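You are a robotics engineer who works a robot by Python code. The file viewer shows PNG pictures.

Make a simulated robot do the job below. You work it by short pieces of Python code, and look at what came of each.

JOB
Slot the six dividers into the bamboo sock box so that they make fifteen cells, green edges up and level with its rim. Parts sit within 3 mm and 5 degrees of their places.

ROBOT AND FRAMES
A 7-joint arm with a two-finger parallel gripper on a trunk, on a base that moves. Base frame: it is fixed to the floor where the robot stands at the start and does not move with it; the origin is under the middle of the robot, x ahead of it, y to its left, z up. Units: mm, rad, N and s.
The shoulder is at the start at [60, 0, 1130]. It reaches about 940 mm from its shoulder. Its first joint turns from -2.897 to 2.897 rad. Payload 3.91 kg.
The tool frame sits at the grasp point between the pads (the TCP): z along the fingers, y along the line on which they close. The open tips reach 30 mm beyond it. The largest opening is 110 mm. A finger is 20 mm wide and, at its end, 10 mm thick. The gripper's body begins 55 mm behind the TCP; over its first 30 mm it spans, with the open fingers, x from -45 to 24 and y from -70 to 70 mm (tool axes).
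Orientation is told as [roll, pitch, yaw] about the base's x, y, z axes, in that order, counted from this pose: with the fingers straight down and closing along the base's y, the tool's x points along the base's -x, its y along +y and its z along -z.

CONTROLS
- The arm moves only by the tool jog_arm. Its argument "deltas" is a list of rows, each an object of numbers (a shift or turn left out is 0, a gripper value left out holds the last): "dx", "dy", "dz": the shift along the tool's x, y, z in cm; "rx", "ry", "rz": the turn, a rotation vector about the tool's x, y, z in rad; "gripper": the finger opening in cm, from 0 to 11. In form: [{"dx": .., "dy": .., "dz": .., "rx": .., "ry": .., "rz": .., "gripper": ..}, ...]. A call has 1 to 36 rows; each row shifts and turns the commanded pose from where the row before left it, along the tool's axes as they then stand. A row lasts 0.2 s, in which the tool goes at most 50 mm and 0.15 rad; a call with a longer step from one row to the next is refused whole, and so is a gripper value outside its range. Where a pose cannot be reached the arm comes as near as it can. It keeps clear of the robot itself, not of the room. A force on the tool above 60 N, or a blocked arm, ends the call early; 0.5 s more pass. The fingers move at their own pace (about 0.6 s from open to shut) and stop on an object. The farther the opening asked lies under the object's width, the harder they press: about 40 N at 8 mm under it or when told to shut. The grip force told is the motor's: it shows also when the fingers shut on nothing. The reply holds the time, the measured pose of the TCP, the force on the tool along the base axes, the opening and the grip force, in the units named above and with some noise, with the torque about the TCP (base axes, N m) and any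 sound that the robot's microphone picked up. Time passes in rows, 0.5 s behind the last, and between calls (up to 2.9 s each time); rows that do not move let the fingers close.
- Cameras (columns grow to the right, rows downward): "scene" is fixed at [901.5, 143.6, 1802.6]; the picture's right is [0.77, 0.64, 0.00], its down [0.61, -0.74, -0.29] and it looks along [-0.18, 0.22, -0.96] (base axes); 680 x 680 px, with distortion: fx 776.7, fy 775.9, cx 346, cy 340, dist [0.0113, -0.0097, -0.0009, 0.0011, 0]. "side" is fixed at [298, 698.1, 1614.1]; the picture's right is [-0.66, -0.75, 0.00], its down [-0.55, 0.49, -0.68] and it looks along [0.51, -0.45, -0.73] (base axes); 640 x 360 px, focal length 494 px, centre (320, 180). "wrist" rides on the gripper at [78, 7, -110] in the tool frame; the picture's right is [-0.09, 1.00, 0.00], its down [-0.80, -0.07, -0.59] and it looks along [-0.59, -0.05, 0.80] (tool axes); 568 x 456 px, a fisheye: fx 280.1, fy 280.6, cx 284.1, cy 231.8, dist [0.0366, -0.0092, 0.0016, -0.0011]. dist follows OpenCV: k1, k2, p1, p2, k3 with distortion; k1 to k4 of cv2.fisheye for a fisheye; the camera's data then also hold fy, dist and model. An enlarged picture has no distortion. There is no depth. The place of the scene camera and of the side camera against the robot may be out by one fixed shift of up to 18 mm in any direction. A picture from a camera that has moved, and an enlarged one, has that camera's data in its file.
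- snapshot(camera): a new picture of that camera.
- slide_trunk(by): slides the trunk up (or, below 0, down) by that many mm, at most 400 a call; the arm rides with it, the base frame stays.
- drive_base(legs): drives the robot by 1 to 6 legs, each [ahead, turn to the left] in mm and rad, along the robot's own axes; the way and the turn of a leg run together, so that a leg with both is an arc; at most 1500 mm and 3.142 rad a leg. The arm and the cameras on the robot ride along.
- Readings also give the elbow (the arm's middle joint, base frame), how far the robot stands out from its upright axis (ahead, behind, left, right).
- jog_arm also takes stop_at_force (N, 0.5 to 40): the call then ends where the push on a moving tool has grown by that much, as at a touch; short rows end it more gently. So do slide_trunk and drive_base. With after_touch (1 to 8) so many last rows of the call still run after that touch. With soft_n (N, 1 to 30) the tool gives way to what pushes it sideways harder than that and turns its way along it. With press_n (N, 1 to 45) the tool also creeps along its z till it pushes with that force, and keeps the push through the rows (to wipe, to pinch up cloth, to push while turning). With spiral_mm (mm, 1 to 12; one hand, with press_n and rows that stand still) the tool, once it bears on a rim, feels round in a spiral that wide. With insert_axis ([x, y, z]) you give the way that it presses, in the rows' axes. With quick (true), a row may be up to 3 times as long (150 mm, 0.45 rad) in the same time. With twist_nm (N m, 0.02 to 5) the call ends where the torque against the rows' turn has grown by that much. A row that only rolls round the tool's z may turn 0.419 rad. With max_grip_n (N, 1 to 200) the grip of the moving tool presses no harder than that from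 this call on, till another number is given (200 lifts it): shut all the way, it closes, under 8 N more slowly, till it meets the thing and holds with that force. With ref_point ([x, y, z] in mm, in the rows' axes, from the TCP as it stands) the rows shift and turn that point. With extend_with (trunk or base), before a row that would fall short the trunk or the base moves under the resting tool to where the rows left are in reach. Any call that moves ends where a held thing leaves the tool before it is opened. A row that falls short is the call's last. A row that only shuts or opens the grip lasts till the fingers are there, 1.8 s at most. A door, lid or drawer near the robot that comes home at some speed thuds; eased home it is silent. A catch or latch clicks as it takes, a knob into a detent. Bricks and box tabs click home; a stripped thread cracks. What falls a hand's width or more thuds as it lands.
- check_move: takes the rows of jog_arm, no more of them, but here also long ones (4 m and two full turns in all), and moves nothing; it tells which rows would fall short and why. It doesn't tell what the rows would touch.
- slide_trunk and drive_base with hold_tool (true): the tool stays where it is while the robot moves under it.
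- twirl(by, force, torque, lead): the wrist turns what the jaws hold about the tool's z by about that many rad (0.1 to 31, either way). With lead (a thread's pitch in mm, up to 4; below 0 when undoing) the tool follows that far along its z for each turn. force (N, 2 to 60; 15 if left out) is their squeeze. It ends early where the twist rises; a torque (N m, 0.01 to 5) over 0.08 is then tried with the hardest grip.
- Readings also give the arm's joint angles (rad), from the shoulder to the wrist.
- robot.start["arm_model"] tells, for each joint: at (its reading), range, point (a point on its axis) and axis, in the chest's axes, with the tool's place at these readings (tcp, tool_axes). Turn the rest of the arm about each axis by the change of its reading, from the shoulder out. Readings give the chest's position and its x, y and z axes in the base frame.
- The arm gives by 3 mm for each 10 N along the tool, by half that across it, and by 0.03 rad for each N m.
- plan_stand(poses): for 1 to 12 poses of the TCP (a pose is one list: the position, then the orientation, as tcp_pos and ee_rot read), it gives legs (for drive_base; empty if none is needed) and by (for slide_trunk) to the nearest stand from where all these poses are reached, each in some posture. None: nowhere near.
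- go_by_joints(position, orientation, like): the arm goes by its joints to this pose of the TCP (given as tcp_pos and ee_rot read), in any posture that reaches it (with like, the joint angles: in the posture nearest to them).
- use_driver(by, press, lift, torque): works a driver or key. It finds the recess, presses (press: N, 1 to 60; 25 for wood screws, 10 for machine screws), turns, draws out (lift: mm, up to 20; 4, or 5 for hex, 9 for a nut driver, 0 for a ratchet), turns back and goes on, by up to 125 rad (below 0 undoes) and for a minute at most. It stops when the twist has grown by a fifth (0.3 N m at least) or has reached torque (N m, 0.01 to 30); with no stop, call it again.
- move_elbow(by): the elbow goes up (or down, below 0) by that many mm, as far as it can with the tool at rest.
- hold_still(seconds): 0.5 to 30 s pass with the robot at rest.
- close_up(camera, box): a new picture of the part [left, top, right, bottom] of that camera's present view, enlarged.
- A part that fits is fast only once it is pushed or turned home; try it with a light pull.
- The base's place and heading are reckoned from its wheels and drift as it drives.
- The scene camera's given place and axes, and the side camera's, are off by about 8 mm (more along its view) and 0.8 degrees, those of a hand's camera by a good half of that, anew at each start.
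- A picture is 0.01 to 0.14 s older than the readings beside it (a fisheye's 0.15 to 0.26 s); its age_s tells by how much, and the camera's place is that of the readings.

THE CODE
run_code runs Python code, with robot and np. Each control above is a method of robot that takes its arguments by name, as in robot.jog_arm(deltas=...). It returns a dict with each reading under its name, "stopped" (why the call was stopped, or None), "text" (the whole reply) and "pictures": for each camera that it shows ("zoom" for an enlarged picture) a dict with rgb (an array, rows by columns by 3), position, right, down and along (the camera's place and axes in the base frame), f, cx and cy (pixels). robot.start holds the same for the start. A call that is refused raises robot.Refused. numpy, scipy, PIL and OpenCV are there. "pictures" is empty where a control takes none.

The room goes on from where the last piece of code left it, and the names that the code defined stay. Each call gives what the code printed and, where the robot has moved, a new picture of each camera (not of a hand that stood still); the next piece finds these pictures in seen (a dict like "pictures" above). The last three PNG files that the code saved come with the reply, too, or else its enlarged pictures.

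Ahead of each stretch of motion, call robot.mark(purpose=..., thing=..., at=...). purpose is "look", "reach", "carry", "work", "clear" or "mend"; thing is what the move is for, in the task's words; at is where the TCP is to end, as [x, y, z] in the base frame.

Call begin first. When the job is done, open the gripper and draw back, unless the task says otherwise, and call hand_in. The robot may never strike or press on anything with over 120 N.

Request:
begin()

```text
The code runs in /workdir/runs/start0.
t: 0.0
tcp_pos: [411.0, -26.9, 1056.2]
ee_rot: [0.001, 0.001, 0.0]
contact_force: [0.8, -0.5, 0.9]
moment: [-0.02, 0.04, -0.03]
opening: 110.3
grip_force: 0.0
joint angles: [0.077, 0.145, 0.0, 2.276, 0.0, 0.721, -0.077]
elbow: [150.4, -6.7, 1502.2]
trunk travel left (down, up): [-575.0, 35.0]
robot x, y, heading: [2.7, -2.1, 0.003]
stands out: [460.0, 250.0, 263.0, 258.0]
chest position: [-0.1, -0.4, 1129.0]
chest axes: [[1.0, 0.0, 0.0], [0.0, 1.0, -0.0001], [0.0, 0.0001, 1.0]]
at 0 s; pictures: scene, wrist, side
```

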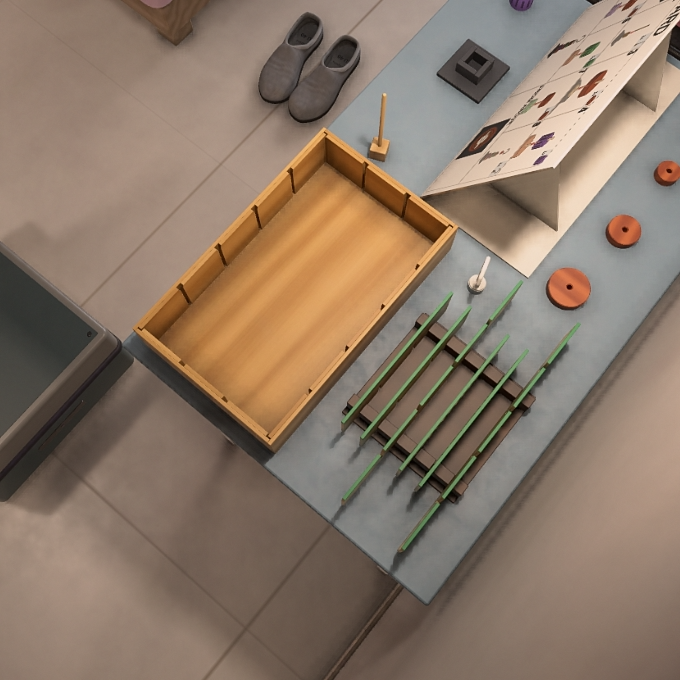

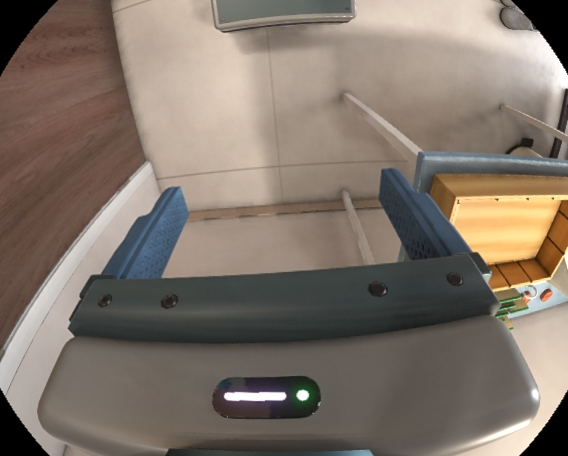

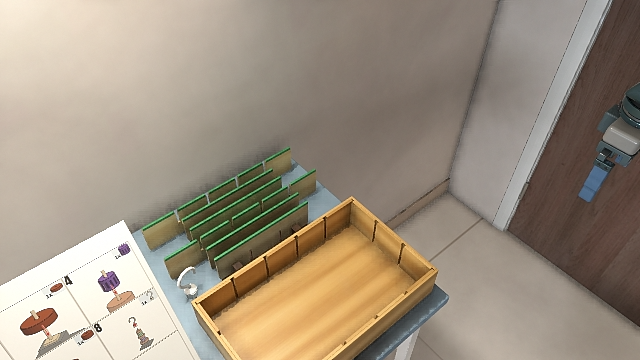

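```python
import json, cv2
from PIL import Image
print(robot.start.keys())
for k,v in robot.start['pictures'].items():
    print(k,{a:(b if a!='rgb' else b.shape) for a,b in v.items()})
print(robot.start['arm_model'])
print(robot.start['text'])
Z={}
def zoom(cam,box,name):
    r=robot.close_up(camera=cam,box=box)
    p=r['pictures']['zoom']; Z[name]=p
    Image.fromarray(p['rgb']).save(name+'.png')
    print(name,{a:(b if a!='rgb' else b.shape) for a,b in p.items()})
    return p
zoom('scene',[320,260,620,560],'s_rack')
zoom('side',[125,130,335,300],'d_rack')
zoom('scene',[120,115,470,465],'s_box')
```

```text
dict_keys(['stopped', 'text', 't', 'tcp_pos', 'ee_rot', 'contact_force', 'moment', 'opening', 'grip_force', 'joint angles', 'elbow', 'trunk travel left (down, up)', 'robot x, y, heading', 'stands out', 'chest position', 'chest axes', 'pictures', 'arm_model'])
scene {'position': array([ 901.5,  143.6, 1802.6]), 'right': array([0.772 , 0.6356, 0.    ]), 'down': array([ 0.6088, -0.7394, -0.2874]), 'along': array([-0.1827,  0.2219, -0.9578]), 'f': 776.7, 'cx': 346.0, 'cy': 340.0, 'fy': 775.9, 'dist': array([ 0.0113, -0.0097, -0.0009,  0.0011,  0.    ]), 'model': 'radial', 'age_s': 0.084, 'rgb': (680, 680, 3)}
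wrist {'position': array([ 333. ,  -20.6, 1166.7]), 'right': array([ 9.000e-02,  9.959e-01, -4.000e-04]), 'down': array([ 0.8014, -0.0722,  0.5938]), 'along': array([ 0.5914, -0.0537, -0.8046]), 'f': 280.1, 'cx': 284.1, 'cy': 231.8, 'fy': 280.6, 'dist': array([ 0.0366, -0.0092,  0.0016, -0.0011]), 'model': 'fisheye', 'age_s': 0.204, 'rgb': (456, 568, 3)}
side {'position': array([ 298. ,  698.1, 1614.1]), 'right': array([-0.6611, -0.7503,  0.    ]), 'down': array([-0.551 ,  0.4855, -0.6787]), 'along': array([ 0.5093, -0.4487, -0.7344]), 'f': 494.5, 'cx': 320.0, 'cy': 180.0, 'age_s': 0.093, 'rgb': (360, 640, 3)}
{'at': [0.0761, 0.14573, -0.00052, 2.27504, 0.00017, 0.72082, -0.07679], 'range': [[-2.86234, 2.86234], [-1.46608, 2.05949], [-2.56563, 2.56563], [0.03491, 2.56563], [-2.86234, 2.86234], [-2.00713, 2.00713], [-3.00197, 3.00197]], 'point': [[60.0, -0.1, -159.9], [60.0, -0.1, 0.1], [76.5, -1.3, 112.9], [152.2, -7.2, 370.6], [254.3, -15.0, 311.4], [410.9, -27.0, 132.6], [410.9, -27.0, 62.6]], 'axis': [[0.0, 0.0001, -1.0], [0.0761, 0.9971, 0.0001], [0.1447, -0.0111, 0.9894], [0.0765, 0.9971, 0.0], [0.6581, -0.0505, -0.7512], [0.0766, 0.9971, 0.0001], [0.0001, 0.0001, -1.0]], 'slides': [False, False, False, False, False, False, False], 'tcp': [410.9, -27.0, -72.4], 'tool_axes': [[-1.0, -0.0001, -0.0001], [-0.0001, 1.0, 0.0001], [0.0001, 0.0001, -1.0]]}
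t: 0.0
tcp_pos: [411.0, -26.9, 1056.2]
ee_rot: [0.001, 0.001, 0.0]
contact_force: [0.8, -0.5, 0.9]
moment: [-0.02, 0.04, -0.03]
opening: 110.3
grip_force: 0.0
joint angles: [0.077, 0.145, 0.0, 2.276, 0.0, 0.721, -0.077]
elbow: [150.4, -6.7, 1502.2]
trunk travel left (down, up): [-575.0, 35.0]
robot x, y, heading: [2.7, -2.1, 0.003]
stands out: [460.0, 250.0, 263.0, 258.0]
chest position: [-0.1, -0.4, 1129.0]
chest axes: [[1.0, 0.0, 0.0], [0.0, 1.0, -0.0001], [0.0, 0.0001, 1.0]]
s_rack {'position': array([ 901.5,  143.6, 1802.6]), 'right': array([0.772 , 0.6356, 0.    ]), 'down': array([ 0.6088, -0.7394, -0.2874]), 'along': array([-0.1827,  0.2219, -0.9578]), 'f': 1758.9, 'cx': 60.0, 'cy': 181.2, 'age_s': 0.084, 'rgb': (680, 680, 3)}
d_rack {'position': array([ 298. ,  698.1, 1614.1]), 'right': array([-0.6611, -0.7503,  0.    ]), 'down': array([-0.551 ,  0.4855, -0.6787]), 'along': array([ 0.5093, -0.4487, -0.7344]), 'f': 1047.3, 'cx': 510.6, 'cy': 105.9, 'age_s': 0.093, 'rgb': (360, 640, 3)}
s_box {'position': array([ 901.5,  143.6, 1802.6]), 'right': array([0.772 , 0.6356, 0.    ]), 'down': array([ 0.6088, -0.7394, -0.2874]), 'along': array([-0.1827,  0.2219, -0.9578]), 'f': 1508.7, 'cx': 439.1, 'cy': 436.8, 'age_s': 0.084, 'rgb': (680, 680, 3)}
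at 0 s; pictures: s_rack.png, d_rack.png, s_box.png
```

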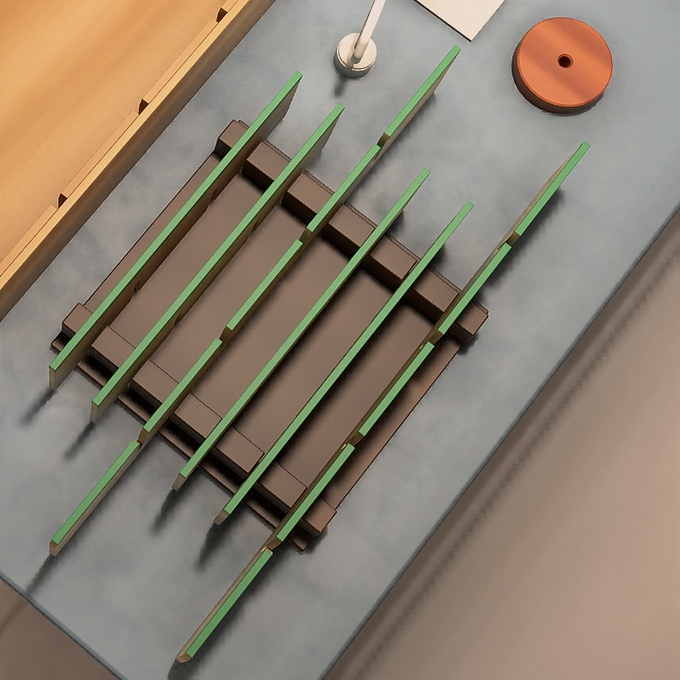

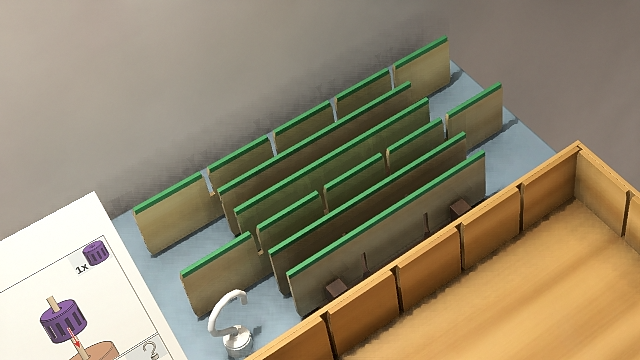

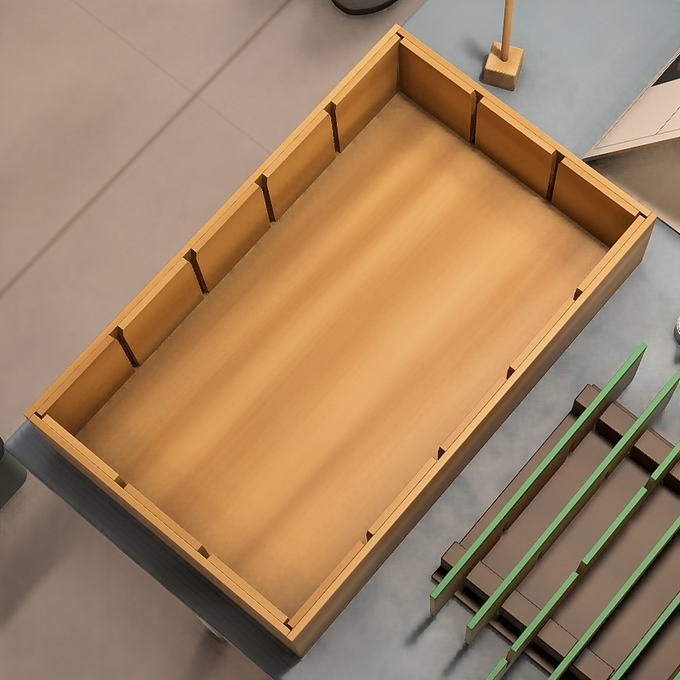

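```python
zoom('side',[180,190,460,360],'d_box')
zoom('side',[300,185,450,285],'d_box2')
zoom('side',[180,220,330,320],'d_box3')
```

```text
d_box {'position': array([ 298. ,  698.1, 1614.1]), 'right': array([-0.6611, -0.7503,  0.    ]), 'down': array([-0.551 ,  0.4855, -0.6787]), 'along': array([ 0.5093, -0.4487, -0.7344]), 'f': 1047.3, 'cx': 320.0, 'cy': -21.2, 'age_s': 0.093, 'rgb': (360, 640, 3)}
d_box2 {'position': array([ 298. ,  698.1, 1614.1]), 'right': array([-0.6611, -0.7503,  0.    ]), 'down': array([-0.551 ,  0.4855, -0.6787]), 'along': array([ 0.5093, -0.4487, -0.7344]), 'f': 1780.4, 'cx': 122.0, 'cy': -18.0, 'age_s': 0.093, 'rgb': (360, 640, 3)}
d_box3 {'position': array([ 298. ,  698.1, 1614.1]), 'right': array([-0.6611, -0.7503,  0.    ]), 'down': array([-0.551 ,  0.4855, -0.6787]), 'along': array([ 0.5093, -0.4487, -0.7344]), 'f': 1780.4, 'cx': 554.0, 'cy': -144.0, 'age_s': 0.093, 'rgb': (360, 640, 3)}
at 0 s; pictures: d_box.png, d_box2.png, d_box3.png
```

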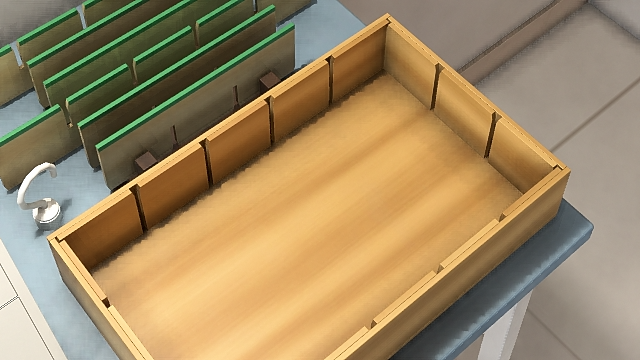

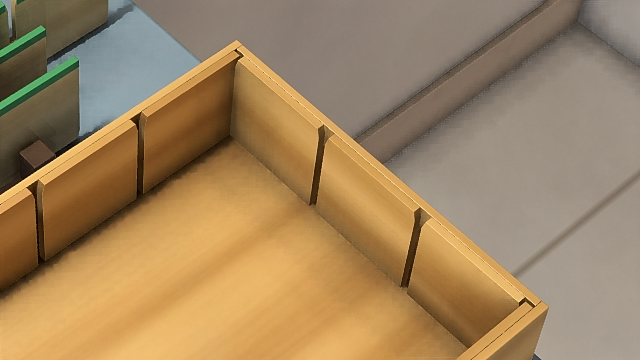

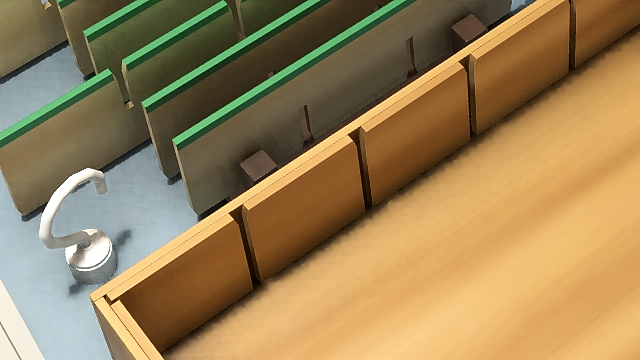

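```python
zoom('scene',[280,115,470,305],'s_box1')
zoom('scene',[120,270,310,460],'s_box2')
zoom('scene',[170,160,310,300],'s_box3')
```

```text
s_box1 {'position': array([ 901.5,  143.6, 1802.6]), 'right': array([0.772 , 0.6356, 0.    ]), 'down': array([ 0.6088, -0.7394, -0.2874]), 'along': array([-0.1827,  0.2219, -0.9578]), 'f': 2781.1, 'cx': 236.4, 'cy': 805.2, 'age_s': 0.084, 'rgb': (680, 680, 3)}
s_box2 {'position': array([ 901.5,  143.6, 1802.6]), 'right': array([0.772 , 0.6356, 0.    ]), 'down': array([ 0.6088, -0.7394, -0.2874]), 'along': array([-0.1827,  0.2219, -0.9578]), 'f': 2776.3, 'cx': 808.2, 'cy': 250.2, 'age_s': 0.084, 'rgb': (680, 680, 3)}
s_box3 {'position': array([ 901.5,  143.6, 1802.6]), 'right': array([0.772 , 0.6356, 0.    ]), 'down': array([ 0.6088, -0.7394, -0.2874]), 'along': array([-0.1827,  0.2219, -0.9578]), 'f': 3772.1, 'cx': 854.6, 'cy': 874.0, 'age_s': 0.084, 'rgb': (680, 680, 3)}
at 0 s; pictures: s_box1.png, s_box2.png, s_box3.png
```

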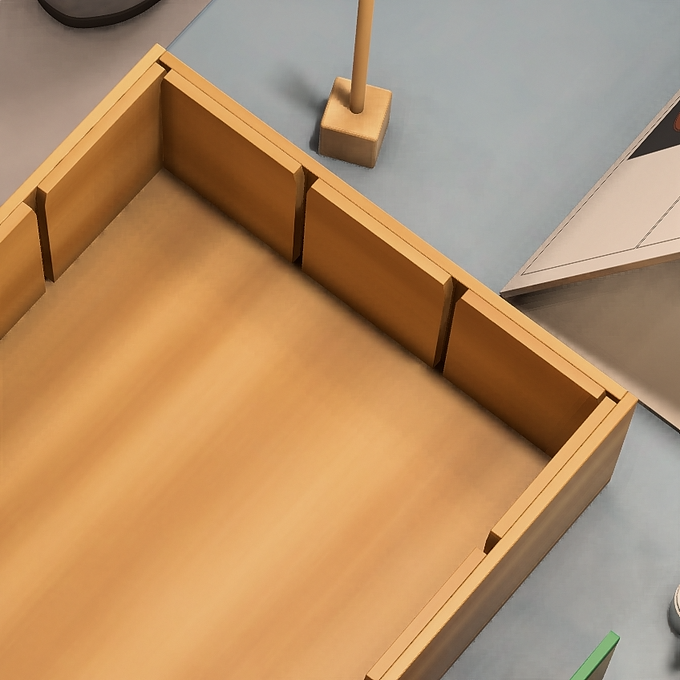

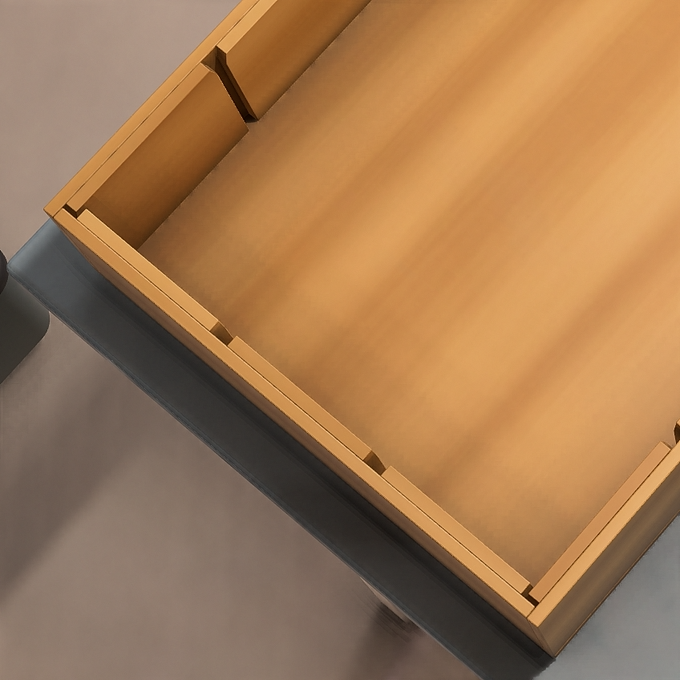

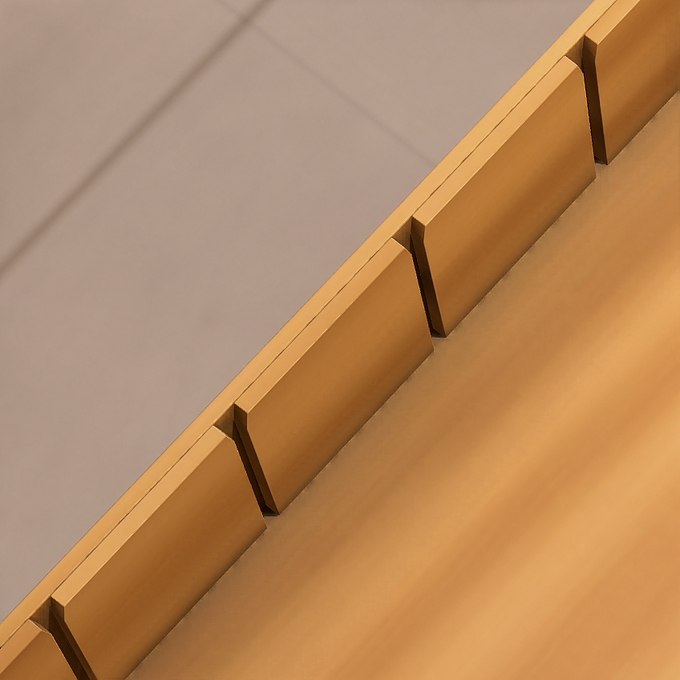

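```python
def ray(p,u,v):
    fy=p.get('fy',p['f'])
    if p.get('model')=='fisheye':
        K=np.array([[p['f'],0,p['cx']],[0,fy,p['cy']],[0,0,1.]])
        xy=cv2.fisheye.undistortPoints(np.array([[[u,v]]],float),K,np.array(p['dist'],float))[0,0]
    elif p.get('model')=='radial':
        K=np.array([[p['f'],0,p['cx']],[0,fy,p['cy']],[0,0,1.]])
        xy=cv2.undistortPoints(np.array([[[u,v]]],float),K,np.array(p['dist'],float))[0,0]
    else: xy=np.array([(u-p['cx'])/p['f'],(v-p['cy'])/fy])
    d=xy[0]*p['right']+xy[1]*p['down']+p['along']
    return np.array(p['position'],float),d/np.linalg.norm(d)
def tri(*rs):
    A=np.zeros((3,3));b=np.zeros(3)
    for o,d in rs:
        M=np.eye(3)-np.outer(d,d);A+=M;b+=M@o
    X=np.linalg.solve(A,b)
    return X,[np.linalg.norm(np.cross(X-o,d)) for o,d in rs]
def onz(r,z):
    o,d=r; return o+d*(z-o[2])/d[2]
np.set_printoptions(precision=2,suppress=True,linewidth=150)
R=lambda n,u,v: ray(Z[n],u,v)
print('D',tri(R('s_box2',538,627),R('d_box2',237,40)))
print('C',tri(R('s_box2',44,208),R('d_box2',549,306)))
print('B',tri(R('s_box1',638,398),R('d_box3',90,295)))
print('floor corner', tri(R('s_box2',556,656),R('d_box2',233,135)))
sc=[((299,74),(53,369)),((341,105),(95,405)),((457,48),(53,544)),((427,170),(179,477)),((471,203),(220,513)),((587,144),(187,655))]
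sd=[((288,273),(485,152)),((269,251),(466,133)),((182,271),(502,84)),((235,209),(429,98)),((218,190),(410,83)),((134,208),(448,36))]
for a,b in zip(sc,sd):
    P=tri(R('s_rack',*a[0]),R('d_rack',*b[0]));Q=tri(R('s_rack',*a[1]),R('d_rack',*b[1]))
    print(P[0],Q[0],np.round(P[1][0],1),np.round(Q[1][0],1),np.linalg.norm(P[0]-Q[0]))
```

```text
D (array([741.76, 207.59, 855.4 ]), [np.float64(9.888757212027361), np.float64(9.888757212027292)])
C (array([510.89, 210.34, 857.53]), [np.float64(13.264207255653176), np.float64(13.264207255653131)])
B (array([742.71, 581.51, 868.65]), [np.float64(8.620310951549135), np.float64(8.620310951549426)])
floor corner (array([739.06, 208.46, 771.68]), [np.float64(9.551133582725962), np.float64(9.551133582726122)])
[791.77 503.52 863.98] [791.07 284.84 853.53] 8.5 8.5 218.9365890332374
[821.32 503.59 864.43] [821.06 283.76 854.31] 8.5 8.1 220.0546950751682
[851.15 571.4  867.14] [850.47 212.23 850.65] 7.5 8.1 359.54933674366896
[880.78 502.57 864.25] [880.27 282.28 854.98] 7.4 8.2 220.4920073037121
[910.75 502.77 863.08] [909.58 282.27 853.47] 7.1 9.2 220.71526388295044
[940.34 570.68 865.94] [939.84 211.63 853.2 ] 6.5 6.7 359.27959527741353
at 0 s; pictures: none, as the robot has not moved
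```

```python
S0=robot.start['pictures']['scene'];W0=robot.start['pictures']['wrist'];D0=robot.start['pictures']['side']
for n,uv,z in [('slip1',(262,100),30),('slip2',(300,120),30),('slip3',(360,45),30),('slip4',(305,12),30),('furn',(175,42),0),('furn2',(135,10),100),('base corner',(130,355),250),('base c2',(0,500),250),('base c3',(0,243),250),
  ('tab corner',(122,342),785),('tab corner2',(427,603),785),('tab edge',(445,5),785),('tab back',(680,275),785),('skirt',(330,675),0),('card',(422,196),790),('card top',(555,167),950),('card2',(528,276),785),('peg',(378,152),800),('hook',(477,285),790)]:
    print(n,onz(ray(S0,*uv),z))
for n,uv,z in [('leg1',(346,95),0),('leg2',(345,192),0),('leg3',(503,105),0),('base',(355,18),250),('base',(215,28),250),('slip',(510,20),30),('tabc',(420,153),785),('wallc',(160,190),0)]:
    print(n,onz(ray(W0,*uv),z))
Image.fromarray(cv2.resize(W0['rgb'],None,fx=2,fy=2,interpolation=cv2.INTER_CUBIC)).save('w0.png')
poses=[[x,y,z,0,0,yaw] for (x,y,z,yaw) in [(940,392,850,np.pi/2),(940,392,980,np.pi/2),(790,392,850,np.pi/2),(590,392,850,np.pi/2),(627,285,850,0),(627,505,850,0),(627,505,980,0)]]
print(robot.plan_stand(poses=poses)['text'])
```

```text
slip1 [-24.83 921.74  30.  ]
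slip2 [ 90.89 939.62  30.  ]
slip3 [  66.51 1216.3    30.  ]
slip4 [-115.83 1202.99   30.  ]
furn [-344.03  920.59    0.  ]
furn2 [-423.03  883.    100.  ]
base corner [280.04 193.19 250.  ]
base c2 [ 289.42 -182.61  250.  ]
base c3 [-112.72  196.03  250.  ]
tab corner [472.88 182.47 785.  ]
tab corner2 [1001.68  179.81  785.  ]
tab edge [478.5  900.84 785.  ]
tab back [1007.65  749.4   785.  ]
skirt [1008.07  -40.31    0.  ]
card [655.08 614.96 790.  ]
card top [795.72 674.76 950.  ]
card2 [844.63 613.61 785.  ]
peg [564.82 625.48 800.  ]
hook [798.09 555.5  790.  ]
leg1 [525.76 214.32   0.  ]
leg2 [981.91 212.21   0.  ]
leg3 [ 531.69 1017.7     0.  ]
base [236.69 200.42 250.  ]
base [ 231.39 -220.22  250.  ]
slip [117.94 985.33  30.  ]
tabc [483.83 173.46 785.  ]
wallc [ 879.18 -688.29    0.  ]
legs: [[0.0, -0.141], [530.3, 0.0], [0.0, 0.141]]
by: 0.0
at 0 s; pictures: scene, wrist, side, w0.png
```

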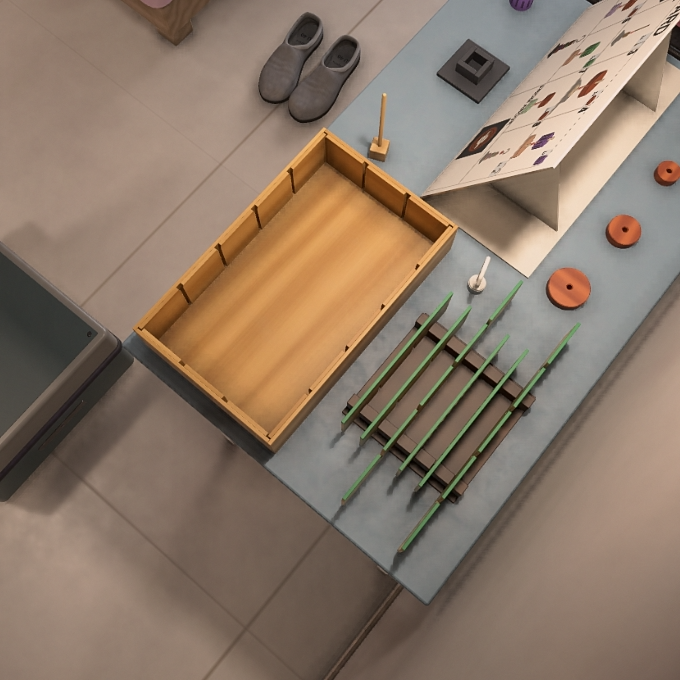

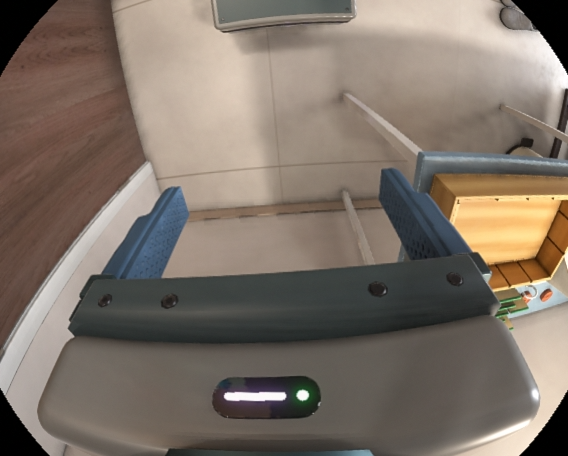

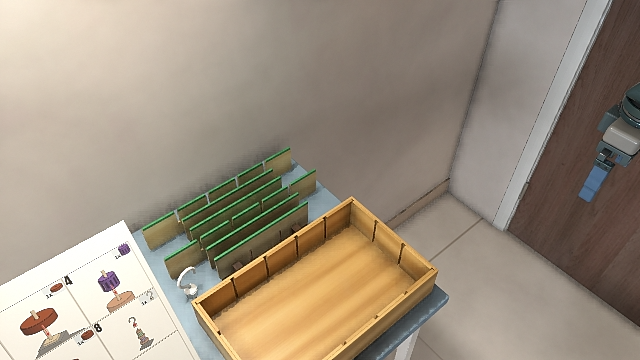

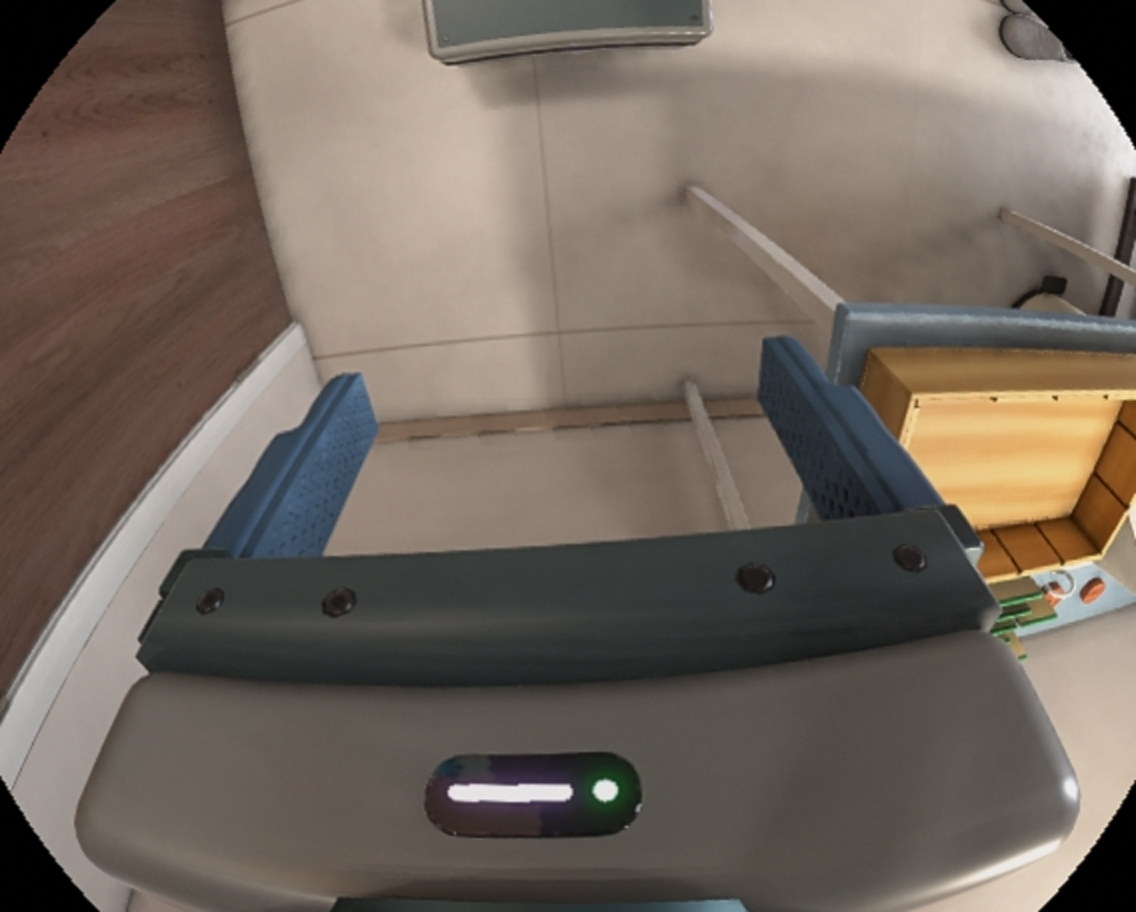

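```python
from scipy.spatial.transform import Rotation as Rot
from scipy.optimize import least_squares
from scipy.ndimage import map_coordinates, gaussian_filter
def rawzoom(cam,box):
    return robot.close_up(camera=cam,box=[float(b) for b in box])['pictures']['zoom']
def mosaic(cam,box,k=5.0):
    # pinhole mosaic at k times the camera's resolution
    base=S0 if cam=='scene' else D0
    H,W=base['rgb'].shape[:2]; f=base['f']*k
    l,t,r,b=box; cx=(base['cx']-l)*k; cy=(base['cy']-t)*k
    out=np.zeros((int((b-t)*k),int((r-l)*k),3),np.float32); wt=np.zeros(out.shape[:2],np.float32)
    tw,th=W/k,H/k
    nx=max(1,int(np.ceil((r-l-8)/(tw-8))));ny=max(1,int(np.ceil((b-t-8)/(th-8))))
    for x in np.linspace(l,max(l,r-tw),nx):
        for y in np.linspace(t,max(t,b-th),ny):
            x=min(x,W-tw);y=min(y,H-th)
            p=rawzoom(cam,[x,y,x+tw,y+th]); s=f/p['f']
            M=np.array([[s,0,cx-s*p['cx']],[0,s,cy-s*p['cy']]])
            w=np.minimum.outer(np.minimum(np.arange(H)+1,H-np.arange(H)),np.minimum(np.arange(W)+1,W-np.arange(W))).clip(0,20).astype(np.float32)
            w=cv2.warpAffine(w,M,out.shape[1::-1]); 
            out+=cv2.warpAffine(p['rgb'].astype(np.float32),M,out.shape[1::-1],flags=cv2.INTER_LINEAR,borderMode=cv2.BORDER_REPLICATE)*w[...,None]; wt+=w
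    rgb=(out/np.maximum(wt,1e-6)[...,None]).clip(0,255).astype(np.uint8)
    return dict(rgb=rgb,f=f,cx=cx,cy=cy,position=base['position'],right=base['right'],down=base['down'],along=base['along'],cam=cam)
import time;t0=time.time()
MS=mosaic('scene',[115,110,600,570]);print(time.time()-t0)
MD=mosaic('side',[130,135,455,360]);print(time.time()-t0)
Image.fromarray(MS['rgb']).save('MS.png');Image.fromarray(MD['rgb']).save('MD.png')
print(MS['rgb'].shape,MD['rgb'].shape)
```

```text
51.5635941028595
60.47451710700989
(2300, 2425, 3) (1125, 1625, 3)
at 0 s; pictures: MD.png
```

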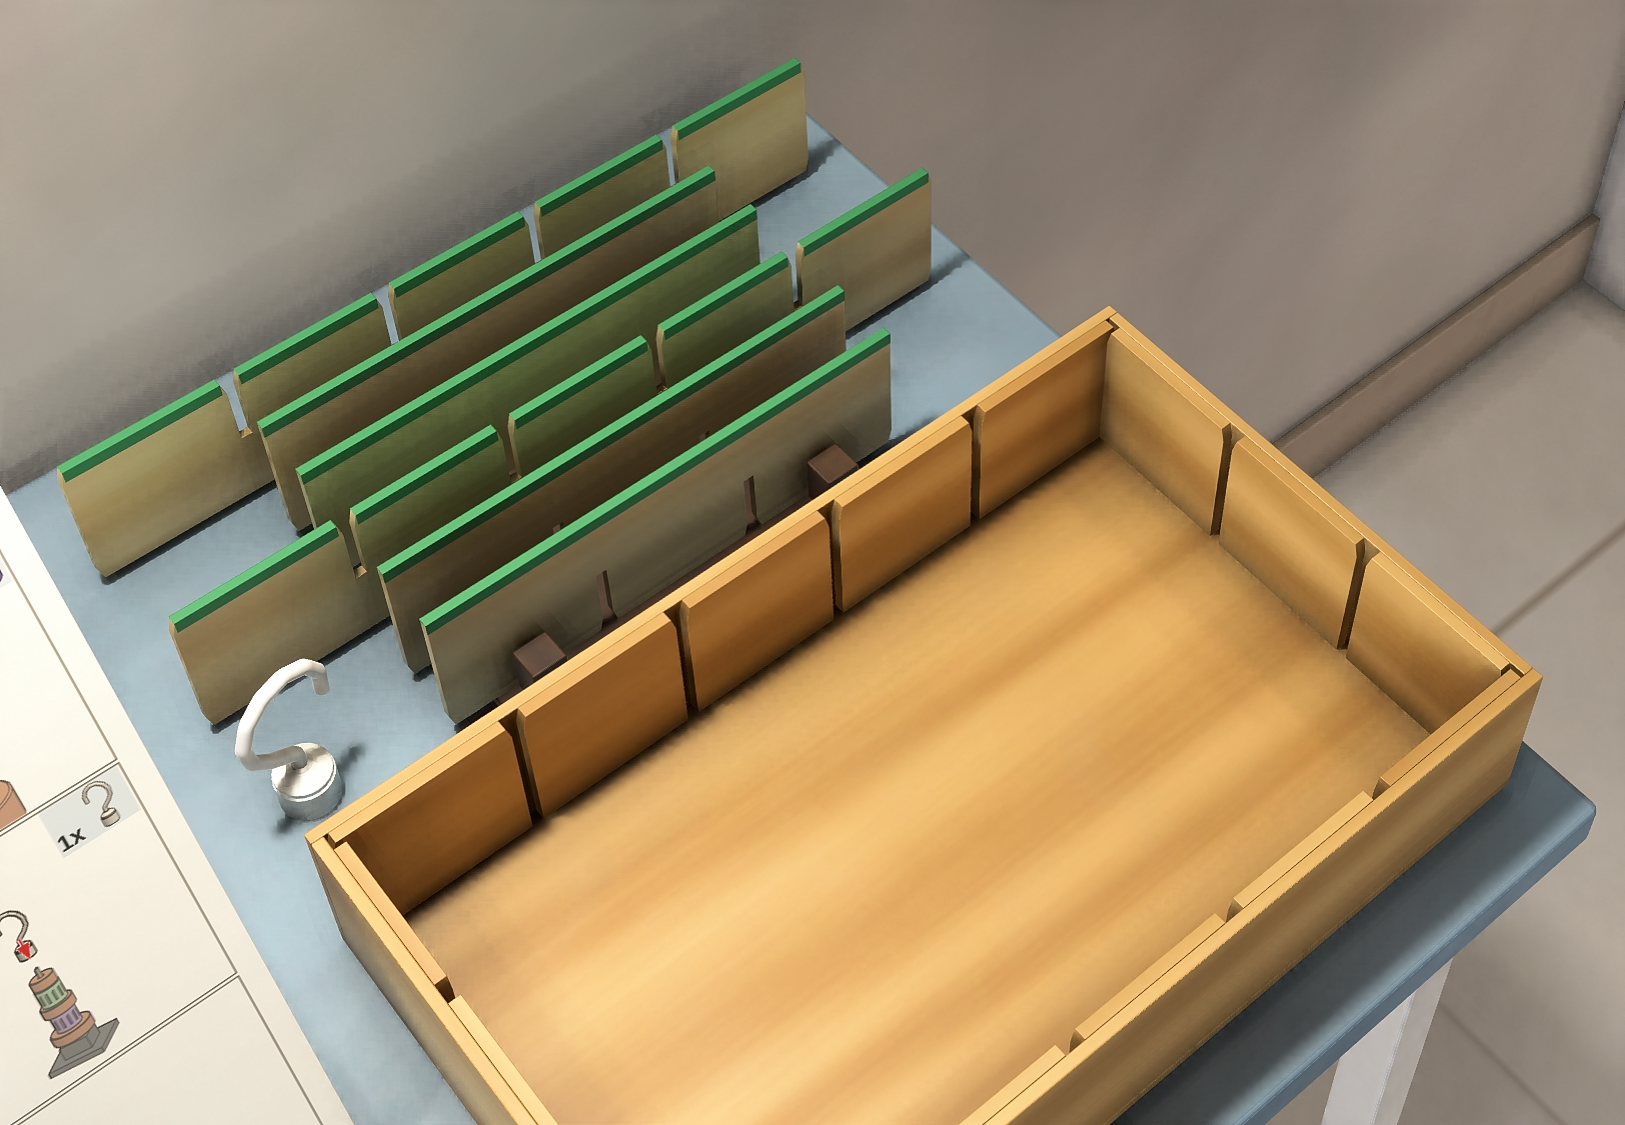

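```python
Image.fromarray(MS['rgb'][0:1000,600:1800]).save('a.png')
Image.fromarray(MS['rgb'][800:1800,0:1200]).save('b.png')
Image.fromarray(MS['rgb'][800:2300,1050:2425]).save('c.png')
```

```text
at 0 s; pictures: a.png, b.png, c.png
```

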